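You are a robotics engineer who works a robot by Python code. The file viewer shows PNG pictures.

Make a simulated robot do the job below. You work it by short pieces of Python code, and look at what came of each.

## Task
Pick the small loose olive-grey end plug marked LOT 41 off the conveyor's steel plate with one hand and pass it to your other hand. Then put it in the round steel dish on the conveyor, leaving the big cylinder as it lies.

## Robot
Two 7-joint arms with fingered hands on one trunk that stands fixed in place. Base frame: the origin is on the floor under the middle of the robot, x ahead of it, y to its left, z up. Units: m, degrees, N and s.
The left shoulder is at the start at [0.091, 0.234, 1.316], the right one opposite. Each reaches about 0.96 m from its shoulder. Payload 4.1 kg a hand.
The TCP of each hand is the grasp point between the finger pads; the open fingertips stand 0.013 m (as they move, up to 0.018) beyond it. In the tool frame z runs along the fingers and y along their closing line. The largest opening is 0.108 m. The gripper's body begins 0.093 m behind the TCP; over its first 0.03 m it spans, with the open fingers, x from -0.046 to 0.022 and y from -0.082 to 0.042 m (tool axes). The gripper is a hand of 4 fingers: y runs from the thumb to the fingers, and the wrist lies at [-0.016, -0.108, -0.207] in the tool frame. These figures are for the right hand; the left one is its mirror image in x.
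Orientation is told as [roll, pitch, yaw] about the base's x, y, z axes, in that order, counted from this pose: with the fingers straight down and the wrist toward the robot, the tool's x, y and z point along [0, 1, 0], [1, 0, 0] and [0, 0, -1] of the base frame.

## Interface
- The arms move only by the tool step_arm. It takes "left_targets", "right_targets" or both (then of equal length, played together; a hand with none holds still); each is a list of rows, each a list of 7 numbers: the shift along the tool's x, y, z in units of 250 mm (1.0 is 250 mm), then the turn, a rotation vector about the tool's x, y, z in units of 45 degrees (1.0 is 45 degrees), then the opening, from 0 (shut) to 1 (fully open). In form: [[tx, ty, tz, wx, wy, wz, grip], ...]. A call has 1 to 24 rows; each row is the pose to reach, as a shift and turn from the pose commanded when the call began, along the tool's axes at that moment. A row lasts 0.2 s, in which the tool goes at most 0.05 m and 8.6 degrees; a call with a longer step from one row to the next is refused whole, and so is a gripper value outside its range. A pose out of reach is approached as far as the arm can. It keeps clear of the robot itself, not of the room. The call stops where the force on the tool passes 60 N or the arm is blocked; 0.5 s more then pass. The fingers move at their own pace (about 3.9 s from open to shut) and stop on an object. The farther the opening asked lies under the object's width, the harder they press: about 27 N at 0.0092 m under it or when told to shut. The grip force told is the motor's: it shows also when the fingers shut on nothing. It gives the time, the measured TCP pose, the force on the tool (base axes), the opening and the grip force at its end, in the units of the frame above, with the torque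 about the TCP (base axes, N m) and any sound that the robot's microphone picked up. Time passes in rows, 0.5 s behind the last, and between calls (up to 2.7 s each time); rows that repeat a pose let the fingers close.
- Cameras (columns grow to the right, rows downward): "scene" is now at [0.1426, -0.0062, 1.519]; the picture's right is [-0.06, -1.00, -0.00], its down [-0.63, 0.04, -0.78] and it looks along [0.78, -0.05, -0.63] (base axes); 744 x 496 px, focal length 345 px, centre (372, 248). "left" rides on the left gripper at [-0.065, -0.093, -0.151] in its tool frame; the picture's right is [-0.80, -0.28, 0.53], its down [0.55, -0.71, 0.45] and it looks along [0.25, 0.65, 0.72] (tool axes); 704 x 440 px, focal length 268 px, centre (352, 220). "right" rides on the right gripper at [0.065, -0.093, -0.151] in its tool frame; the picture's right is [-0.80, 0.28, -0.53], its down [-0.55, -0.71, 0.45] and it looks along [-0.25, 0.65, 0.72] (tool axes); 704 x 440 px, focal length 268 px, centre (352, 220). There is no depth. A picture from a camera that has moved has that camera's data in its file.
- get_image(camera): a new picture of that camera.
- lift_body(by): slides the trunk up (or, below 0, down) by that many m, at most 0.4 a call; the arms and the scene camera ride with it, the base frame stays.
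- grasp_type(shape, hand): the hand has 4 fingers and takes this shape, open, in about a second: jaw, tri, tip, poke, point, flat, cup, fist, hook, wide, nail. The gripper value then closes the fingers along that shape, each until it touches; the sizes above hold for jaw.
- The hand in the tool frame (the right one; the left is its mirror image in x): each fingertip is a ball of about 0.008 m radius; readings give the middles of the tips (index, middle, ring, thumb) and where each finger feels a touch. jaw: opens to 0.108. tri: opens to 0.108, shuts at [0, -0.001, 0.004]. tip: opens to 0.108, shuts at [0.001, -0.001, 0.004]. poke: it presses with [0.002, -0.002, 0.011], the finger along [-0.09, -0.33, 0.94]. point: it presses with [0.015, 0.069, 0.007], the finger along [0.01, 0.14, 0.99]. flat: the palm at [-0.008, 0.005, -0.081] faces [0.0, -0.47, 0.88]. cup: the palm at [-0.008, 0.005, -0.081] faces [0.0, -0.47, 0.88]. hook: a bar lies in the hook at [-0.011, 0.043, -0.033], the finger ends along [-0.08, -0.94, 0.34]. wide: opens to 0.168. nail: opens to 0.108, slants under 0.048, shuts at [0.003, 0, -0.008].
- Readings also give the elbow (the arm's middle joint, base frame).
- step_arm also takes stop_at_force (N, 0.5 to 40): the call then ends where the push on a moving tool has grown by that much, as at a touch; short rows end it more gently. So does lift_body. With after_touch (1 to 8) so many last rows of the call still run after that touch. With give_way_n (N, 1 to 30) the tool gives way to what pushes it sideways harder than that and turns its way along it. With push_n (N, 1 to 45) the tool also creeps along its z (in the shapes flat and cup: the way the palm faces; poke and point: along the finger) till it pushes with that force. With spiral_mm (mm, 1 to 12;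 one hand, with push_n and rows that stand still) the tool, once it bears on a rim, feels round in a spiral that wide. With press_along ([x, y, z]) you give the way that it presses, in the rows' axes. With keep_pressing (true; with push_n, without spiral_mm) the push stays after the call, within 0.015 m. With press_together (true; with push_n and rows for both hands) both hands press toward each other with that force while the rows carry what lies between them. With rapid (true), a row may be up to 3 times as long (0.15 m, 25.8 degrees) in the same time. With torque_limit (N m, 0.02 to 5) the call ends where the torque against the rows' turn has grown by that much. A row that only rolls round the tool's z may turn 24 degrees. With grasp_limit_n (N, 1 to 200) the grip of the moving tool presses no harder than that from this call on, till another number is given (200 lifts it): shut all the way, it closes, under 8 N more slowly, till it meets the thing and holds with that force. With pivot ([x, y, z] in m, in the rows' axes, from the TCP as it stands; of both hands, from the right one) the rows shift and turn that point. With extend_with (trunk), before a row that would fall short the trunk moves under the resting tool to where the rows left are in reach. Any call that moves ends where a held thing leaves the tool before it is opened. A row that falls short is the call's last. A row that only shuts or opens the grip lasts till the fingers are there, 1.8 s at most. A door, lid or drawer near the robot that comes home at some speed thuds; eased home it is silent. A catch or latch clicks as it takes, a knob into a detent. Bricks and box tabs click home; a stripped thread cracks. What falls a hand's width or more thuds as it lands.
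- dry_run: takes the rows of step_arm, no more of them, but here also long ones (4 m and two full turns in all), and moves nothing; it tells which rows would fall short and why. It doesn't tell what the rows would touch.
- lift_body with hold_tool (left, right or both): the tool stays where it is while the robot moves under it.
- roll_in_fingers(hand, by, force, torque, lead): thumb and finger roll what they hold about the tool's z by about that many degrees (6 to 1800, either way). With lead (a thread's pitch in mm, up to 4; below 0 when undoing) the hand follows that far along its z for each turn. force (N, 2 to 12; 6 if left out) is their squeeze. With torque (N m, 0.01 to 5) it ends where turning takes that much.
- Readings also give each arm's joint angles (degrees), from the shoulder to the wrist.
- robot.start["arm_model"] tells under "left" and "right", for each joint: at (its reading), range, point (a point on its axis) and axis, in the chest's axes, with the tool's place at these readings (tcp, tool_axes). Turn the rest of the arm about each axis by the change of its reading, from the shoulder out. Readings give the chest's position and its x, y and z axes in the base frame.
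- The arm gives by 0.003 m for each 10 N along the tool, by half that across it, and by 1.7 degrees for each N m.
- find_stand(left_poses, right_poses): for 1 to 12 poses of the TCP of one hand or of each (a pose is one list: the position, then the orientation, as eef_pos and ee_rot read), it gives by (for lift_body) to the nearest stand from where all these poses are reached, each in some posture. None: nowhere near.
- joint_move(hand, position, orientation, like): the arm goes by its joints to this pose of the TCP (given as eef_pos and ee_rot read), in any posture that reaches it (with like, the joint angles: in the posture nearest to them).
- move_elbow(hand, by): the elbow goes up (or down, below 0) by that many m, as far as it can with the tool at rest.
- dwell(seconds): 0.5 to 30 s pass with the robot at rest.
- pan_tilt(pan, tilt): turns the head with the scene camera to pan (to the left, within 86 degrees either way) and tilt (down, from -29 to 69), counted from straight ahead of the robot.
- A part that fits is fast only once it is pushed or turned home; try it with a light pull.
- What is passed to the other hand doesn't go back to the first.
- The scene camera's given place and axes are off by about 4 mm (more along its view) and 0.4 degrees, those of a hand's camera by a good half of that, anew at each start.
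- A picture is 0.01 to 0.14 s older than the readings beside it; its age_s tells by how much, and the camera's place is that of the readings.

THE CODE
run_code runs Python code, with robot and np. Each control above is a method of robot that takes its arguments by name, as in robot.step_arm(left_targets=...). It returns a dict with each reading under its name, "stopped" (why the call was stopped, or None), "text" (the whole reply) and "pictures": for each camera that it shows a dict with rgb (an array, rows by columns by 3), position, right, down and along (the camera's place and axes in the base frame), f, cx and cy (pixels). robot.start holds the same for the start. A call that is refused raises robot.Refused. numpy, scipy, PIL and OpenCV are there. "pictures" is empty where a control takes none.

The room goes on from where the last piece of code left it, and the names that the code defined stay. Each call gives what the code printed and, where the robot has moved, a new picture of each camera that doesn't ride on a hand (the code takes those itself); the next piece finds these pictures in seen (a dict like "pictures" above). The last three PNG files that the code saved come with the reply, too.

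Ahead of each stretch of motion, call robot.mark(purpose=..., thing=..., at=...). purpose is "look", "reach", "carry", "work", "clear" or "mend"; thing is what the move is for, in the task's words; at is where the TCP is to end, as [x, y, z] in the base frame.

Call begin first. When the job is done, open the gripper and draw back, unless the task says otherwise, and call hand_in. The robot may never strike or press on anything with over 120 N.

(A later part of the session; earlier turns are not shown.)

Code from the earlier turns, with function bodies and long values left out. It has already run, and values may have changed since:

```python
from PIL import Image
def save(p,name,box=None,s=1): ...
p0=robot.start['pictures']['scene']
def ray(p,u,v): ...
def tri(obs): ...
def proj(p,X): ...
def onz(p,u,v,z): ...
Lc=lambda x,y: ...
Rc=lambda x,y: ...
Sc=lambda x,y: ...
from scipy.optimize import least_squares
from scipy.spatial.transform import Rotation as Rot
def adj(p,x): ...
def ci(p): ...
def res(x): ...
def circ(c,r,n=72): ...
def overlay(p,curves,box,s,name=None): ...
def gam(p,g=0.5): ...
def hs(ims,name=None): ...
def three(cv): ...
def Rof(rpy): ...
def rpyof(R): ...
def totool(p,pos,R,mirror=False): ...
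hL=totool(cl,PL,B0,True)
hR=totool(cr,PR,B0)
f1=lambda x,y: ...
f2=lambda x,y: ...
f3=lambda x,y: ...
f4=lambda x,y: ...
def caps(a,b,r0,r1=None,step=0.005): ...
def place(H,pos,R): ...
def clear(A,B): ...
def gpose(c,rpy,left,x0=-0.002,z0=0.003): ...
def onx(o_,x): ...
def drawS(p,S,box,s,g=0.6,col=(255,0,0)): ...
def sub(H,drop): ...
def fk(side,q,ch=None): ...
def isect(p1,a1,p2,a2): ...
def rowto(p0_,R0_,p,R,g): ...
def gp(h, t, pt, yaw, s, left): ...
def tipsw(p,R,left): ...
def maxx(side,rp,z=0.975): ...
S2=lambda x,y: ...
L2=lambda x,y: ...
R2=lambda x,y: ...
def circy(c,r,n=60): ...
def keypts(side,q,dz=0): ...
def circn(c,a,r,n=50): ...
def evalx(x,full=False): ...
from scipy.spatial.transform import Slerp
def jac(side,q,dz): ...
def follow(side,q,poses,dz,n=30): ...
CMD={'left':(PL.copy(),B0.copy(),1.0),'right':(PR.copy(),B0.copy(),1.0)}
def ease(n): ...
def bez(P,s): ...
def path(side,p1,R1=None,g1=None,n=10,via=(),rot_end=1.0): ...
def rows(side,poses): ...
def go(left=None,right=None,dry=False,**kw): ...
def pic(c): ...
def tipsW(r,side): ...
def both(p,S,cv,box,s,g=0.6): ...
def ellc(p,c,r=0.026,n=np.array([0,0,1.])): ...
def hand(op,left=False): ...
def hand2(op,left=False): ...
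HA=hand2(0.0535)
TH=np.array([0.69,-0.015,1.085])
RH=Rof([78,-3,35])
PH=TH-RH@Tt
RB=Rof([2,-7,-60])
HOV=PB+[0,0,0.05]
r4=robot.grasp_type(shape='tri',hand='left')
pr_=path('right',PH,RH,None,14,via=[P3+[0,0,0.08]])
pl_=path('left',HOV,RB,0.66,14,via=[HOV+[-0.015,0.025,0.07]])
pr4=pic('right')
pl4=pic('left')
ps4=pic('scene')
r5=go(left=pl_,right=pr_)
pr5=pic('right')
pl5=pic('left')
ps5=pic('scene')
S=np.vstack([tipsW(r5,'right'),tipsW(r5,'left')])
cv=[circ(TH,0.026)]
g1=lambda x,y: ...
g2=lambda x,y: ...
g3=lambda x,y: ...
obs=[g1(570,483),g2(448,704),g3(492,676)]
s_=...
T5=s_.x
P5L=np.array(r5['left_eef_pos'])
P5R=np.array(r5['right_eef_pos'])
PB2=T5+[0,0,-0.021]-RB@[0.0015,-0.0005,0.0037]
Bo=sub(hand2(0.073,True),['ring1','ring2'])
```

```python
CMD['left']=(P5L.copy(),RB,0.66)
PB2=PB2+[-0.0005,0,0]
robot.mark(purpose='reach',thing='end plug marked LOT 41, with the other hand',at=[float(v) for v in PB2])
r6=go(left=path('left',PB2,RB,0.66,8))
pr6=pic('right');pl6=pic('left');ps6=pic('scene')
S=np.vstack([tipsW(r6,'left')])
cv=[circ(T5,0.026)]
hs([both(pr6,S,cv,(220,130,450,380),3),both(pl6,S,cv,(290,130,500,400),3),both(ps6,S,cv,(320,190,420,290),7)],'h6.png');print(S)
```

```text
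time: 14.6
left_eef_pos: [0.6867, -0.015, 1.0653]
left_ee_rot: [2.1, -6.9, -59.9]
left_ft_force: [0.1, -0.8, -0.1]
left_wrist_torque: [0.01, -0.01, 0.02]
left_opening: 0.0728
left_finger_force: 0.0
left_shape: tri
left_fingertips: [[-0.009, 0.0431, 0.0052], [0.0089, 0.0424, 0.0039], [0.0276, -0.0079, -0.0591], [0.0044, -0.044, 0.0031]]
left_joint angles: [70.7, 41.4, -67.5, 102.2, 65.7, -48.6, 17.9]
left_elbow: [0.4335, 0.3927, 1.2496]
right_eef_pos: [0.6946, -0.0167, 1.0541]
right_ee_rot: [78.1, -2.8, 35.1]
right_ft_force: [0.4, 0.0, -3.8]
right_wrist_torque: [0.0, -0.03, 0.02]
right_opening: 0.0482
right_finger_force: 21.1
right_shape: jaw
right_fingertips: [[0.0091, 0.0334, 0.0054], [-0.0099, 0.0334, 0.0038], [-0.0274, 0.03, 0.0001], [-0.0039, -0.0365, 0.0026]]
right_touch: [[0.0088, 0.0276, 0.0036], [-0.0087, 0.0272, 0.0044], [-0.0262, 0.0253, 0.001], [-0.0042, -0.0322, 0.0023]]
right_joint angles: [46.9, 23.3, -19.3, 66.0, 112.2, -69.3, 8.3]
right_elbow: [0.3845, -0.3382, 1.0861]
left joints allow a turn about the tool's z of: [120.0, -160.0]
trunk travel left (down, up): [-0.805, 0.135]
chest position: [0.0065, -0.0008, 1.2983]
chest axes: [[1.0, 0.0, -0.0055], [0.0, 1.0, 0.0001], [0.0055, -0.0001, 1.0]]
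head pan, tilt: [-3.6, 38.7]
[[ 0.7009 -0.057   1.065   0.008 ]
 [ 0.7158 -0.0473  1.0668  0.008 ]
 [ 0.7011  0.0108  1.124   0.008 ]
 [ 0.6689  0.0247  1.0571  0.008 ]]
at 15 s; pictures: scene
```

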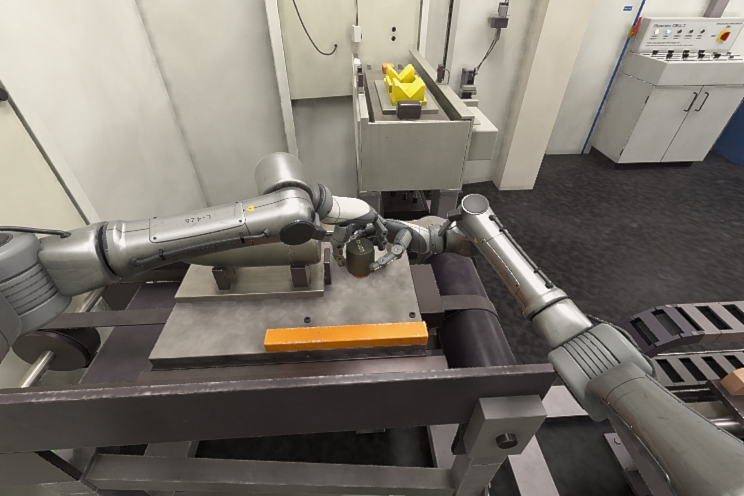

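View /workdir/runs/start0/h6.png

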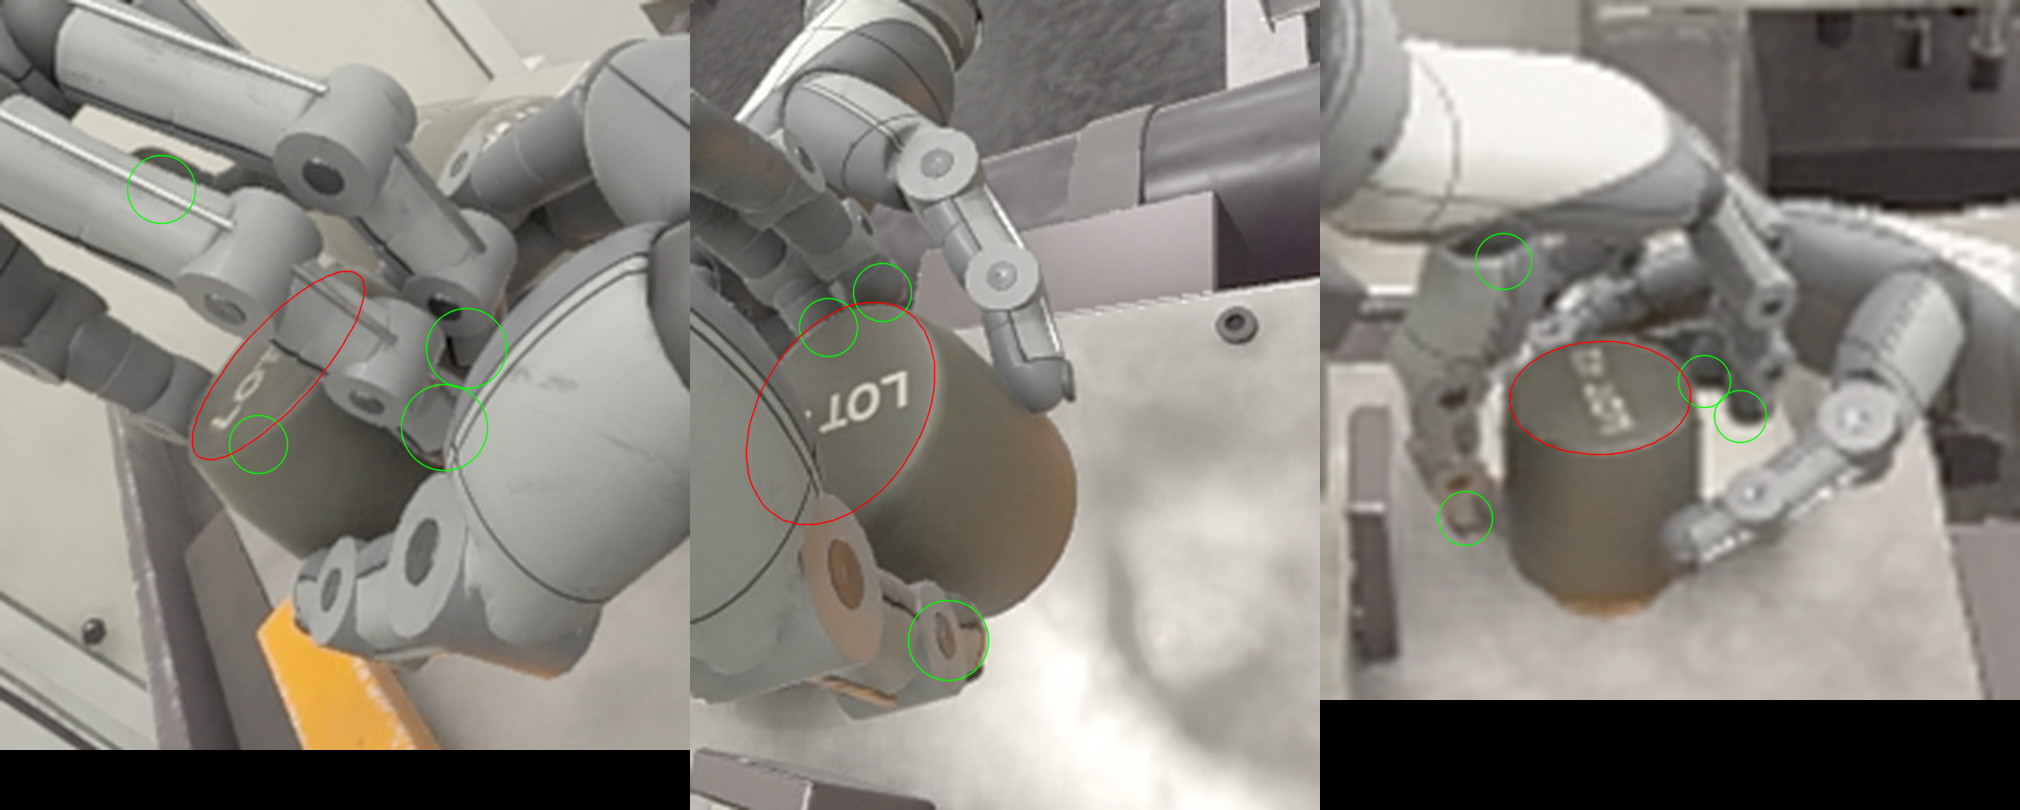

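```python
r7=go(left=[(PB2,RB,0.34)]*3)
print(tipsW(r7,'left'))
```

```text
time: 16.5
left_eef_pos: [0.6868, -0.015, 1.0651]
left_ee_rot: [2.0, -6.8, -60.0]
left_ft_force: [1.4, 0.4, -0.5]
left_mean force: [0.55, 0.05, 0.17]
left_wrist_torque: [0.04, 0.0, 0.0]
left_opening: 0.0471
left_finger_force: 26.8
left_shape: tri
left_fingertips: [[-0.0102, 0.0318, 0.0038], [0.0102, 0.0327, 0.0037], [0.0269, -0.0067, -0.0695], [0.003, -0.0358, 0.0027]]
left_touch: [[-0.0086, 0.0277, 0.0031], [0.0087, 0.0287, 0.004], -, [0.0029, -0.0307, 0.0032]]
left_joint angles: [70.7, 41.4, -67.5, 102.1, 65.9, -48.7, 17.7]
left_elbow: [0.4335, 0.3927, 1.2496]
right_eef_pos: [0.6946, -0.0168, 1.0541]
right_ee_rot: [78.1, -2.8, 35.1]
right_ft_force: [0.0, -1.3, -4.2]
right_mean force: [-0.35, 0.14, -3.8]
right_wrist_torque: [-0.05, -0.01, 0.05]
right_opening: 0.0486
right_finger_force: 21.4
right_shape: jaw
right_fingertips: [[0.0091, 0.0319, 0.0042], [-0.0101, 0.0328, 0.0043], [-0.0274, 0.03, 0.0001], [-0.0039, -0.0365, 0.0026]]
right_touch: [[0.008, 0.0278, 0.0042], [-0.0099, 0.0272, 0.0043], [-0.0252, 0.0249, 0.0016], [-0.0036, -0.0311, 0.0022]]
right_joint angles: [47.0, 23.3, -19.3, 65.9, 112.2, -69.4, 8.3]
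right_elbow: [0.3845, -0.3382, 1.0861]
left joints allow a turn about the tool's z of: [120.0, -160.0]
trunk travel left (down, up): [-0.805, 0.135]
chest position: [0.0066, -0.0009, 1.2983]
chest axes: [[1.0, 0.0, -0.0056], [0.0, 1.0, 0.0002], [0.0056, -0.0002, 1.0]]
head pan, tilt: [-3.6, 38.7]
[[ 0.6941 -0.0478  1.0647  0.008 ]
 [ 0.7122 -0.0383  1.0657  0.008 ]
 [ 0.7005  0.0102  1.1342  0.008 ]
 [ 0.6719  0.0171  1.0583  0.008 ]]
at 17 s; pictures: scene
```

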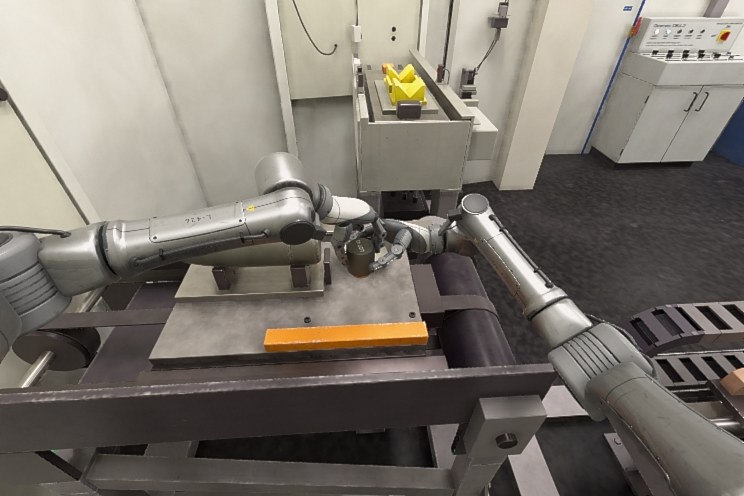

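```python
hz=RH[:,2]*[1,1,0];hz/=np.linalg.norm(hz)
RET=np.array([0.70,-0.22,1.07])
robot.mark(purpose='clear',thing='end plug marked LOT 41',at=[float(v) for v in RET])
r8=go(right=[(CMD['right'][0],RH,0.78)])
print(tipsW(r8,'left'))
```

```text
time: 18.4
left_eef_pos: [0.6877, -0.0165, 1.0658]
left_ee_rot: [2.0, -6.9, -59.9]
left_ft_force: [1.0, 0.8, -0.5]
left_mean force: [-0.07, -0.16, 0.18]
left_wrist_torque: [-0.01, 0.0, -0.01]
left_opening: 0.047
left_finger_force: 26.8
left_shape: tri
left_fingertips: [[-0.0102, 0.0318, 0.0038], [0.0102, 0.0327, 0.0037], [0.0276, -0.0049, -0.0709], [0.003, -0.0358, 0.0027]]
left_touch: [[-0.0068, 0.028, 0.0046], [0.0089, 0.0292, 0.0033], -, [0.003, -0.0313, 0.0023]]
left_joint angles: [70.6, 41.3, -67.5, 102.0, 65.7, -48.5, 17.8]
left_elbow: [0.4332, 0.3922, 1.2483]
right_eef_pos: [0.6947, -0.0167, 1.0545]
right_ee_rot: [78.2, -2.9, 35.0]
right_ft_force: [0.9, 0.5, 0.0]
right_mean force: [-0.1, 0.02, -0.96]
right_wrist_torque: [0.03, -0.01, -0.01]
right_opening: 0.0856
right_finger_force: 0.0
right_shape: jaw
right_fingertips: [[0.008, 0.0491, 0.0047], [-0.0098, 0.0501, 0.0051], [-0.0275, 0.0497, -0.0001], [-0.0061, -0.0503, 0.0033]]
right_joint angles: [46.9, 23.3, -19.3, 66.0, 112.2, -69.3, 8.4]
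right_elbow: [0.3845, -0.3382, 1.0861]
right joints allow a turn about the tool's z of: [110.0, -30.0]
trunk travel left (down, up): [-0.805, 0.135]
chest position: [0.0066, -0.0009, 1.2983]
chest axes: [[1.0, 0.0, -0.0056], [0.0, 1.0, 0.0002], [0.0056, -0.0002, 1.0]]
head pan, tilt: [-3.6, 38.7]
[[ 0.6951 -0.0493  1.0655  0.008 ]
 [ 0.7131 -0.0398  1.0664  0.008 ]
 [ 0.7027  0.0078  1.1365  0.008 ]
 [ 0.6727  0.0155  1.0589  0.008 ]]
at 18 s; pictures: scene
```

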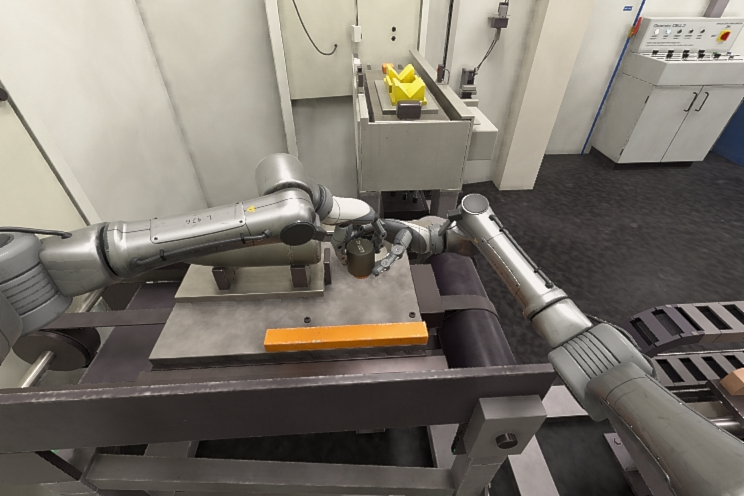

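```python
pr8=pic('right');pl8=pic('left');ps8=pic('scene')
S=np.vstack([tipsW(r8,'right')])
im=hs([both(pr8,S,cv,(220,130,450,380),3),both(pl8,S,cv,(290,130,500,400),3),both(ps8,S,cv,(320,190,420,290),7)])
Image.fromarray(im).resize((1800,int(im.shape[0]*1800/im.shape[1]))).save('h8.png')
Pr=CMD['right'][0]
RRET=Rof([65,-3,20])
ret=path('right',RET,RRET,1.0,12,via=[Pr-0.13*hz])
Bc=place(sub(hand2(0.0535,True),['ring1','ring2']),PB2,RB)
plug=(caps(T5-[0,0,0.01],T5-[0,0,0.055],0.029),np.array(['plug']*20))
print([(round(float(clear(place(hand2(0.085),p,R),Bc)[0]),3),round(float(clear(place(hand2(0.085),p,R),plug)[0]),3)) for p,R,g in ret])
go(right=ret,dry=True);
```

```text
[(0.017, 0.01), (0.021, 0.014), (0.024, 0.024), (0.027, 0.038), (0.033, 0.056), (0.047, 0.076), (0.065, 0.095), (0.082, 0.112), (0.098, 0.128), (0.112, 0.14), (0.121, 0.149), (0.124, 0.152)]
every row is in reach
right fingertips at the last pose, as now bent (base frame): [[0.744, -0.196, 1.077], [0.748, -0.203, 1.061], [0.753, -0.214, 1.048], [0.654, -0.237, 1.06]]
at 18 s; pictures: scene, h8.png
```

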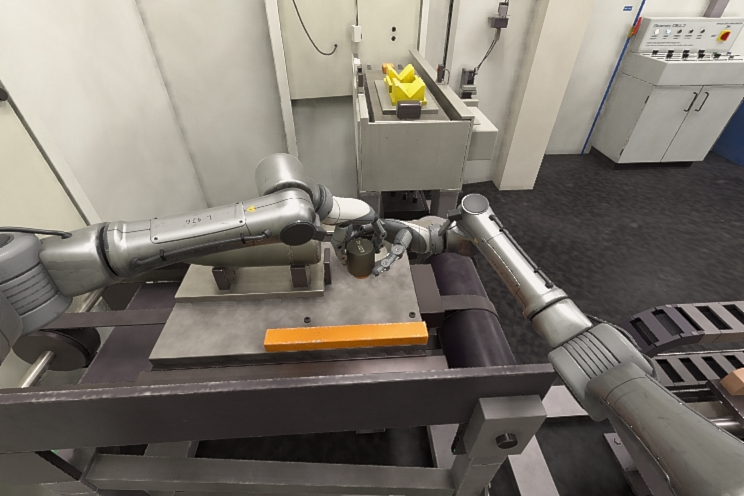

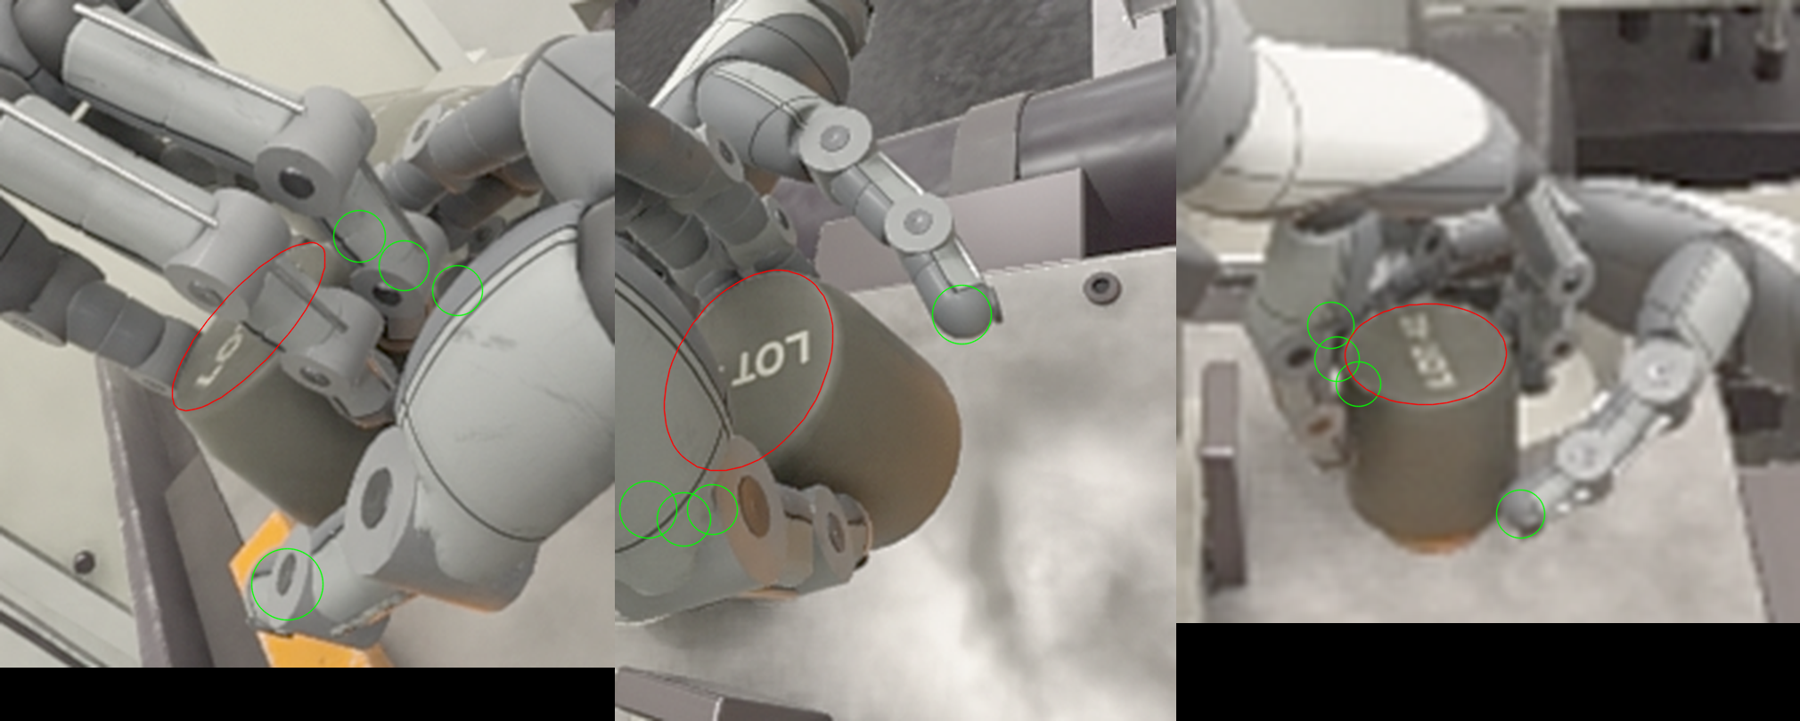

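```python
DISH=np.array([0.878,-0.031,0.909])
RET=np.array([0.71,-0.24,1.06]);RRET=Rof([45,0,12])
print(proj(hR,np.array([RRET.T@(DISH+[0,0,h]-RET) for h in(0,0.1)])))
ret=path('right',RET,RRET,1.0,14,via=[Pr-0.13*hz])
sl=Slerp([0,1],Rot.from_matrix([RH,RRET]))
ss=np.r_[np.zeros(4),ease(10)]
ret=[(p,sl(s).as_matrix(),g) for (p,R,g),s in zip(ret,ss)]
cl_=[min(clear(place(hand2(0.085),p,R),Bc)[0],clear(place(hand2(0.085),p,R),plug)[0]) for p,R,g in ret];print(np.array(cl_))
assert min(cl_)>0.008
robot.mark(purpose='clear',thing='end plug marked LOT 41',at=[float(v) for v in RET])
r9=go(right=ret)
PL9=np.array([0.6873,-0.0158,1.0656])
CMD['left']=(PL9,RB,0.34)
Ttl=RB.T@(T5-[0,0,0.0005]-PL9)
RD=Rof([2,-7,-18]);PD=DISH+[-0.003,0,0.0715]-RD@Ttl
PDH=PD+[0,0,0.018]
car=path('left',PDH,RD,None,16,via=[PL9+[0.10,-0.01,0.005],PD+[0,0,0.10]],rot_end=0.85)
for p,R,g in car[5::2]:print((p+R@Ttl-[0,0,0.0715]))
go(left=car+[(PD-[0,0,0.005],RD,0.34)],dry=True)
follow('left',r9['left_joint angles'],[c[:2] for c in car[3::4]]+[(PD,RD)],0,8)
pr9=pic('right');save(pr9,'r9.png',s=2)
```

```text
[[310.5441 210.6266]
 [291.4835 163.2264]]
[0.0099 0.0124 0.0191 0.0259 0.0269 0.0354 0.051  0.0701 0.09   0.1092
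 0.1263 0.1402 0.1496 0.153 ]
time: 22.5
left_eef_pos: [0.6878, -0.0166, 1.0648]
left_ee_rot: [2.0, -6.9, -59.9]
left_ft_force: [0.2, 0.0, -0.9]
left_wrist_torque: [-0.01, -0.01, 0.04]
left_opening: 0.047
left_finger_force: 26.9
left_shape: tri
left_fingertips: [[-0.0102, 0.0318, 0.0038], [0.0093, 0.0328, 0.004], [0.0276, -0.0049, -0.0709], [0.003, -0.0358, 0.0027]]
left_touch: [[-0.0078, 0.0272, 0.0038], [0.0081, 0.0291, 0.0041], -, [0.0024, -0.0317, 0.003]]
left_joint angles: [70.6, 41.2, -67.5, 101.9, 65.8, -48.5, 17.7]
left_elbow: [0.4356, 0.3906, 1.2467]
right_eef_pos: [0.7104, -0.2412, 1.0592]
right_ee_rot: [45.0, 0.0, 12.2]
right_ft_force: [0.0, 0.3, -0.5]
right_wrist_torque: [0.01, -0.01, 0.0]
right_opening: 0.1053
right_finger_force: 0.1
right_shape: jaw
right_fingertips: [[0.0084, 0.0606, 0.0043], [-0.0087, 0.061, 0.0049], [-0.0268, 0.0628, 0.0], [-0.0068, -0.0616, 0.0022]]
right_joint angles: [38.0, 51.6, -23.5, 93.9, 87.6, -57.1, 29.8]
right_elbow: [0.3042, -0.5042, 1.1411]
right joints allow a turn about the tool's z of: [140.0, -80.0]
trunk travel left (down, up): [-0.805, 0.135]
chest position: [0.0062, -0.0016, 1.2981]
chest axes: [[1.0, 0.0, -0.0052], [0.0, 1.0, 0.0009], [0.0052, -0.0009, 1.0]]
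head pan, tilt: [-3.6, 38.7]
[ 0.7779 -0.0232  1.0106]
[ 0.8198 -0.0267  1.0019]
[ 0.8516 -0.0292  0.9844]
[ 0.869  -0.0305  0.9602]
[ 0.8745 -0.031   0.9372]
[ 0.875 -0.031  0.927]
every row is in reach
left fingertips at the last pose, as now bent (base frame): [[0.902, -0.052, 0.958], [0.908, -0.035, 0.958], [0.868, -0.006, 1.029], [0.841, -0.019, 0.951]]
left 0 [ 72.  37. -68.  93.  63. -49.  22.] err 0.0 E [0.451 0.363 1.244] W5 [0.601 0.067 1.24 ] W6 [0.659 0.09  1.259]
left 0 [ 75.  27. -68.  73.  55. -50.  32.] err 0.0 E [0.468 0.294 1.238] W5 [0.663 0.026 1.222] W6 [0.715 0.056 1.249]
left 0 [ 75.  16. -70.  53.  45. -49.  46.] err 0.0 E [0.469 0.22  1.219] W5 [ 0.699 -0.014  1.173] W6 [0.744 0.018 1.207]
left 0 [ 74.  12. -72.  47.  45. -45.  44.] err 0.0 E [0.464 0.201 1.204] W5 [ 0.705 -0.017  1.14 ] W6 [0.75  0.017 1.174]
left 0 [ 73.  11. -72.  44.  45. -43.  44.] err 0.0 E [0.46  0.194 1.196] W5 [ 0.705 -0.017  1.123] W6 [0.75  0.017 1.156]
at 22 s; pictures: scene, r9.png
```

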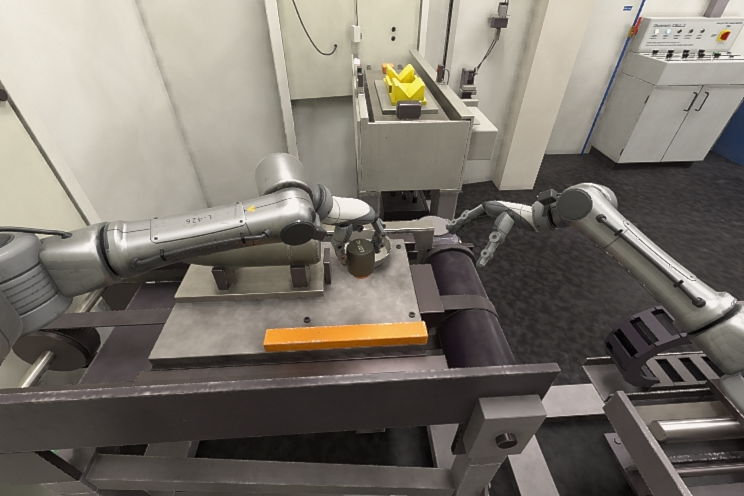

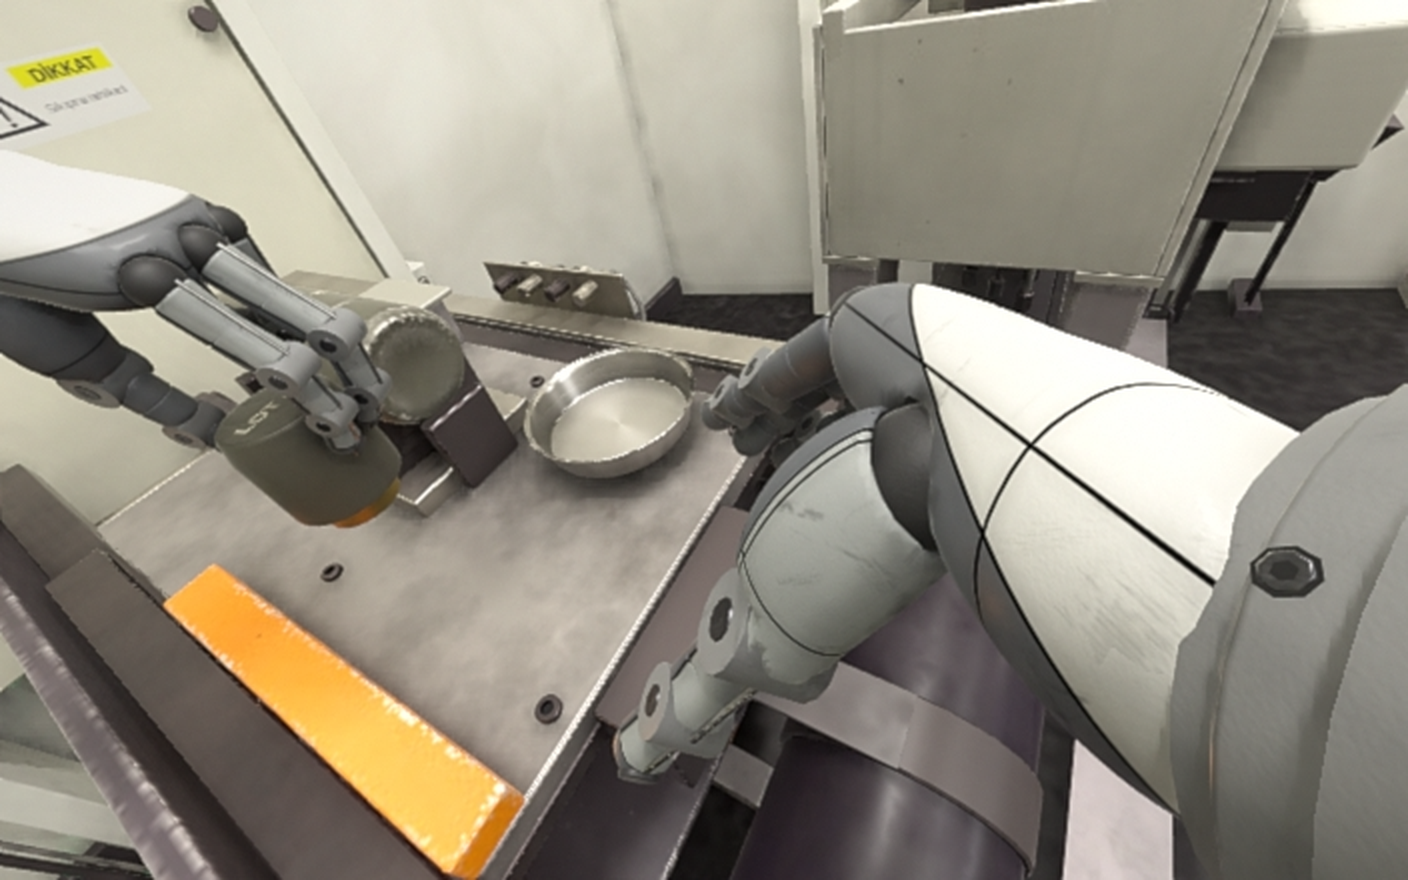

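```python
robot.mark(purpose='carry',thing='end plug marked LOT 41, into the round steel dish',at=[float(v) for v in PD])
r10=go(left=car)
pr10=pic('right');pl10=pic('left');ps10=pic('scene')
def plugcv(T):return [circ(T,0.026),circ(T-[0,0,.012],0.029),circ(T-[0,0,0.057],0.029),circ(T-[0,0,0.0715],0.017)]
T10=np.array(r10['left_eef_pos'])+Rof(r10['left_ee_rot'])@Ttl
cv=plugcv(T10)+[circ(DISH,0.062),circ(DISH+[0,0,.028],0.074)]
overlay(gam(pr10,.7),cv,(230,120,370,250),7,'r10.png');overlay(gam(pl10,.7),cv,(290,150,560,420),3,'l10.png');overlay(gam(pr9,.7),plugcv(T5),(90,160,220,280),7,'r9.png');print(T10)
```

```text
time: 26.9
left_eef_pos: [0.8732, -0.032, 0.9803]
left_ee_rot: [1.7, -7.1, -18.1]
left_ft_force: [-0.2, 0.1, 0.2]
left_wrist_torque: [-0.03, 0.0, -0.04]
left_opening: 0.0464
left_finger_force: 26.4
left_shape: tri
left_fingertips: [[-0.0102, 0.0318, 0.0038], [0.0092, 0.0324, 0.0051], [0.0276, -0.0049, -0.0709], [0.003, -0.0358, 0.0027]]
left_touch: [[-0.0073, 0.0285, 0.0041], [0.0083, 0.029, 0.0042], -, [0.0027, -0.0315, 0.0034]]
left_joint angles: [73.9, 12.9, -70.8, 47.7, 44.7, -45.5, 44.4]
left_elbow: [0.4596, 0.2095, 1.207]
right_eef_pos: [0.7104, -0.241, 1.0591]
right_ee_rot: [45.0, 0.0, 12.2]
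right_ft_force: [0.0, -0.2, 0.6]
right_wrist_torque: [-0.03, 0.01, 0.01]
right_opening: 0.1053
right_finger_force: 0.0
right_shape: jaw
right_fingertips: [[0.0084, 0.0606, 0.0043], [-0.0087, 0.061, 0.0049], [-0.0268, 0.0628, 0.0], [-0.0068, -0.0616, 0.0022]]
right_joint angles: [38.0, 51.6, -23.5, 94.1, 87.5, -57.1, 30.1]
right_elbow: [0.3042, -0.5042, 1.1411]
left joints allow a turn about the tool's z of: [20.0, -40.0]
trunk travel left (down, up): [-0.805, 0.135]
chest position: [0.0061, -0.0022, 1.2976]
chest axes: [[1.0, 0.0, -0.0056], [0.0, 1.0, 0.0015], [0.0056, -0.0015, 1.0]]
head pan, tilt: [-3.6, 38.7]
[ 0.8746 -0.0301  0.9978]
at 27 s; pictures: scene, r10.png, l10.png, r9.png
```

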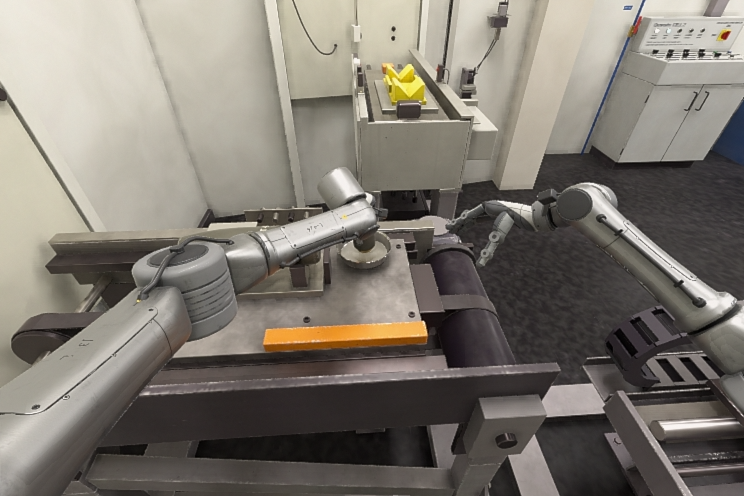

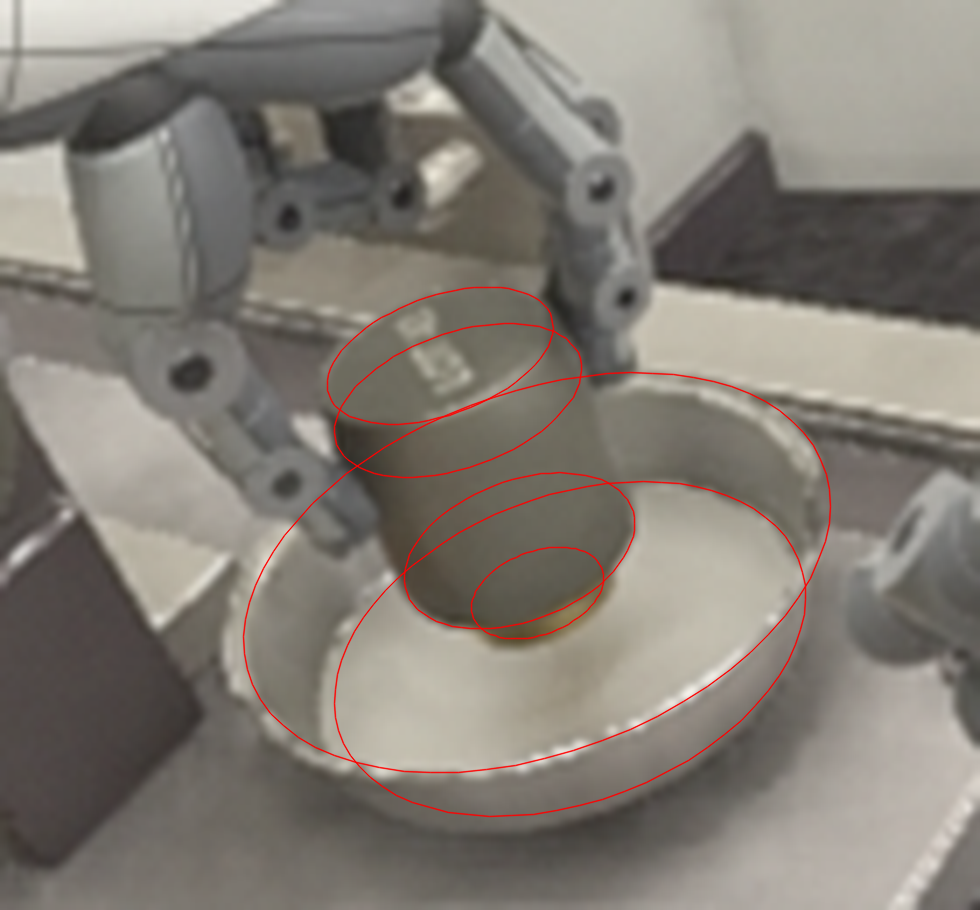

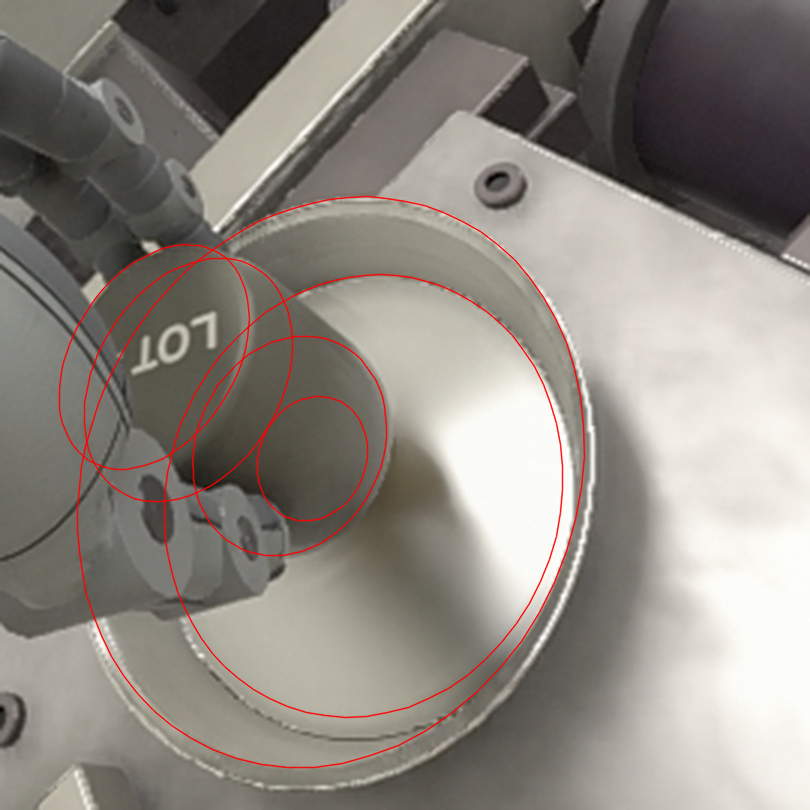

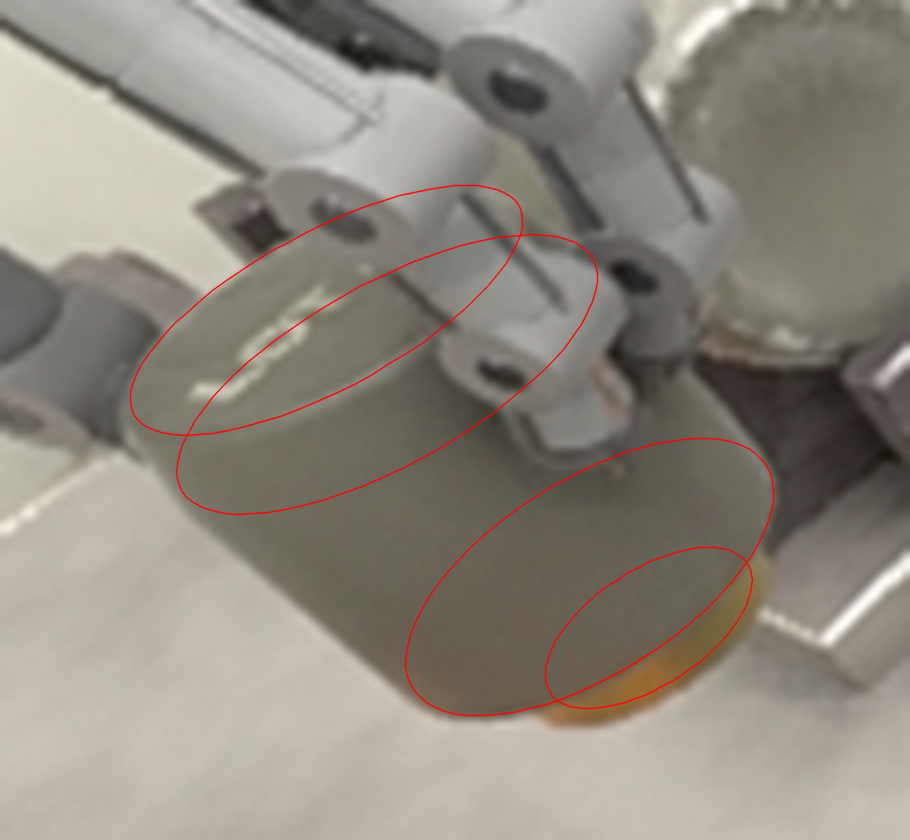

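```python
dz=np.r_[0.003,0.007,0.010,0.0125,np.arange(0.0145,0.0301,0.0015)]
r11=go(left=[(PDH-[0,0,d],RD,0.34) for d in dz],stop_at_force=3.5)
pr11=pic('right');pl11=pic('left')
T11=np.array(r11['left_eef_pos'])+Rof(r11['left_ee_rot'])@Ttl;print(T11)
overlay(gam(pr11,.7),plugcv(T11)[:1],(230,120,370,250),7,'r11.png');overlay(gam(pl11,.7),plugcv(T11)[:1],(290,150,560,420),3,'l11.png');
```

```text
time: 29.8
left_eef_pos: [0.8735, -0.0325, 0.9641]
left_ee_rot: [1.8, -7.0, -18.1]
left_ft_force: [-0.1, -1.3, 0.7]
left_wrist_torque: [0.02, 0.11, -0.01]
left_opening: 0.0465
left_finger_force: 27.3
left_shape: tri
left_fingertips: [[-0.0087, 0.0316, 0.0037], [0.0092, 0.0324, 0.0051], [0.0276, -0.0049, -0.0709], [0.003, -0.0358, 0.0027]]
left_touch: [[-0.0069, 0.0277, 0.0042], [0.0085, 0.0289, 0.0046], -, [0.0024, -0.0313, 0.0038]]
left_joint angles: [73.2, 11.1, -71.0, 44.4, 44.6, -43.6, 43.4]
left_elbow: [0.4575, 0.1969, 1.1977]
right_eef_pos: [0.7103, -0.241, 1.0592]
right_ee_rot: [45.0, -0.1, 12.2]
right_ft_force: [0.8, -1.2, -0.2]
right_wrist_torque: [0.0, 0.0, 0.0]
right_opening: 0.1053
right_finger_force: 0.1
right_shape: jaw
right_fingertips: [[0.0084, 0.0606, 0.0043], [-0.0087, 0.061, 0.0049], [-0.0268, 0.0628, 0.0], [-0.0068, -0.0616, 0.0022]]
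right_joint angles: [38.1, 51.6, -23.5, 94.0, 87.5, -57.1, 30.0]
right_elbow: [0.3071, -0.5029, 1.1357]
left joints allow a turn about the tool's z of: [20.0, -30.0]
trunk travel left (down, up): [-0.805, 0.135]
chest position: [0.0059, -0.0028, 1.2961]
chest axes: [[1.0, -0.0001, -0.0051], [0.0001, 1.0, 0.0016], [0.0051, -0.0016, 1.0]]
head pan, tilt: [-3.6, 38.7]
stopped in row 12 (left hand): the force on the tool changed by as much as was asked; the commanded pose now lies on the row's line, as far along as the tool got
[ 0.8749 -0.0306  0.9816]
at 30 s; pictures: scene, r11.png, l11.png
```

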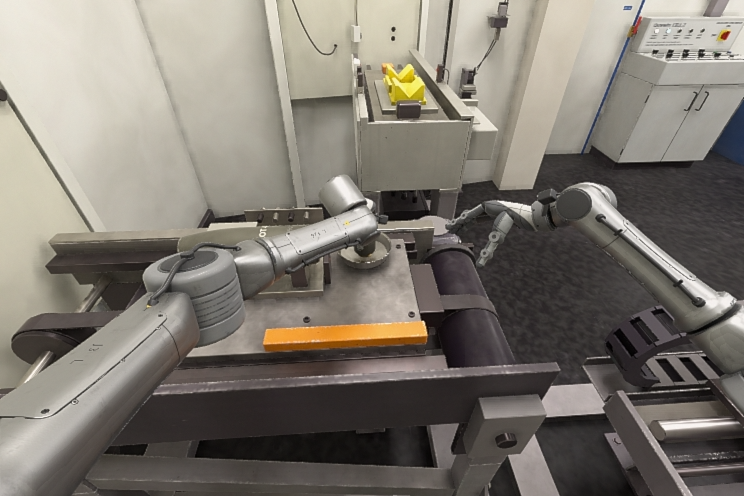

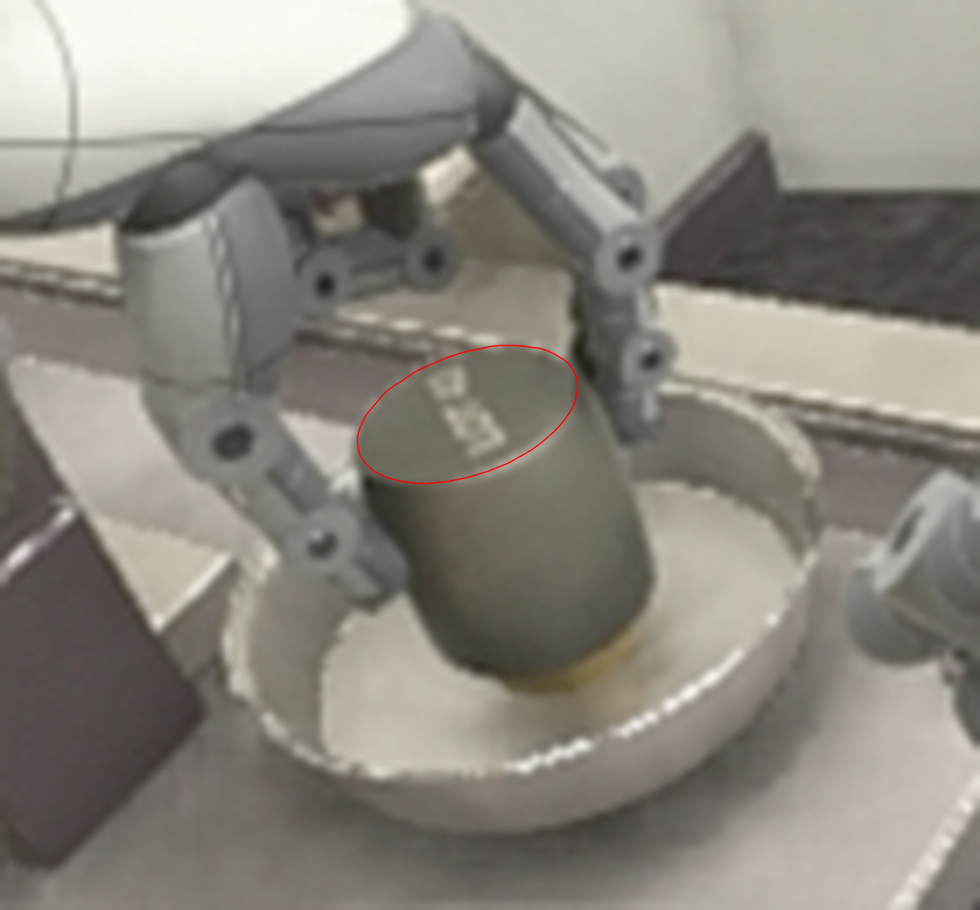

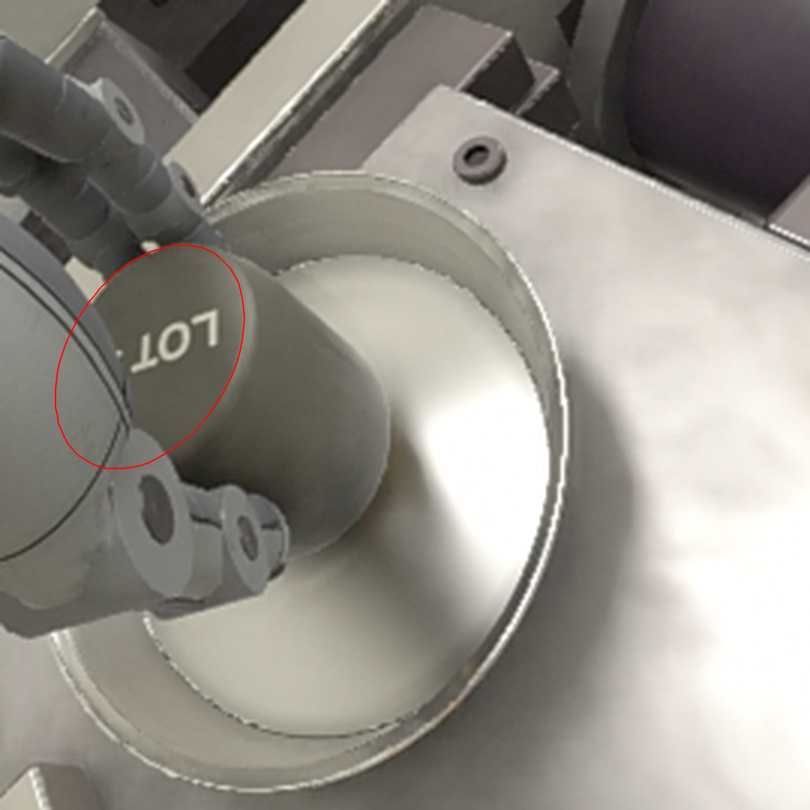

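```python
Pc=CMD['left'][0];CMD['left']=(Pc,RD,0.34)
END=np.array([0.70,0.09,1.19]);REND=Rof([0,-5,-18])
robot.mark(purpose='clear',thing='end plug marked LOT 41',at=[float(v) for v in END])
r12=robot.step_arm(left_targets=[[0,0,0,0,0,0,0.8]]);CMD['left']=(Pc,RD,0.8)
print(r12['left_opening'],r12.get('left_touch'),r12['left_ft_force'],r12['stopped'])
assert r12['left_opening']>0.078 and not r12['stopped']
out=path('left',END,REND,1.0,15,via=[Pc+[0,0,0.10],Pc+[-0.03,0.01,0.19]])
plug=(caps(T11-[0,0,0.012],T11-[0,0,0.055],0.030),np.array(['plug']*20))
Ho=sub(hand2(0.086,True),['ring1','ring2'])
c=[clear(place(Ho,p,R),plug)[0] for p,R,g in out];print(np.array(c));assert min(c)>0.006
r13=go(left=out)
pr13=pic('right');pl13=pic('left');ps13=pic('scene')
save(pr13,'r13.png',(150,110,390,280),5)
save(pl13,'l13.png',s=1.5)
Image.fromarray(np.vstack([overlay(p0,[],(140,200,450,370),3),overlay(ps13,[],(140,200,450,370),3)])).save('cmp.png')
```

```text
0.0854 None [0.6, -0.2, -0.3] None
[0.0114 0.012  0.0156 0.0271 0.0441 0.0633 0.0842 0.1061 0.1285 0.1516
 0.175  0.1976 0.2172 0.2311 0.2363]
time: 36.1
left_eef_pos: [0.6997, 0.0879, 1.1884]
left_ee_rot: [0.0, -5.0, -18.1]
left_ft_force: [-0.7, -1.3, 0.7]
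left_wrist_torque: [0.01, 0.03, 0.01]
left_opening: 0.1064
left_finger_force: 0.0
left_shape: tri
left_fingertips: [[-0.009, 0.0598, 0.0037], [0.0087, 0.0604, 0.0043], [0.0265, -0.0082, -0.0604], [0.007, -0.0613, 0.0025]]
left_joint angles: [72.9, 49.0, -55.9, 111.9, 53.8, -78.3, 58.1]
left_elbow: [0.4209, 0.4327, 1.2857]
right_eef_pos: [0.7102, -0.241, 1.0593]
right_ee_rot: [45.0, 0.0, 12.2]
right_ft_force: [0.1, -0.2, 0.0]
right_wrist_torque: [-0.02, -0.01, 0.01]
right_opening: 0.1053
right_finger_force: 0.1
right_shape: jaw
right_fingertips: [[0.0084, 0.0606, 0.0043], [-0.0087, 0.061, 0.0049], [-0.0268, 0.0628, 0.0], [-0.0068, -0.0616, 0.0022]]
right_joint angles: [38.1, 51.6, -23.5, 93.8, 87.6, -57.1, 29.9]
right_elbow: [0.3047, -0.5049, 1.1371]
left joints allow a turn about the tool's z of: [150.0, -130.0]
trunk travel left (down, up): [-0.805, 0.135]
chest position: [0.006, -0.0018, 1.2962]
chest axes: [[1.0, 0.0, -0.0047], [0.0, 1.0, 0.0008], [0.0047, -0.0008, 1.0]]
head pan, tilt: [-3.6, 38.7]
at 36 s; pictures: scene, r13.png, l13.png, cmp.png
```

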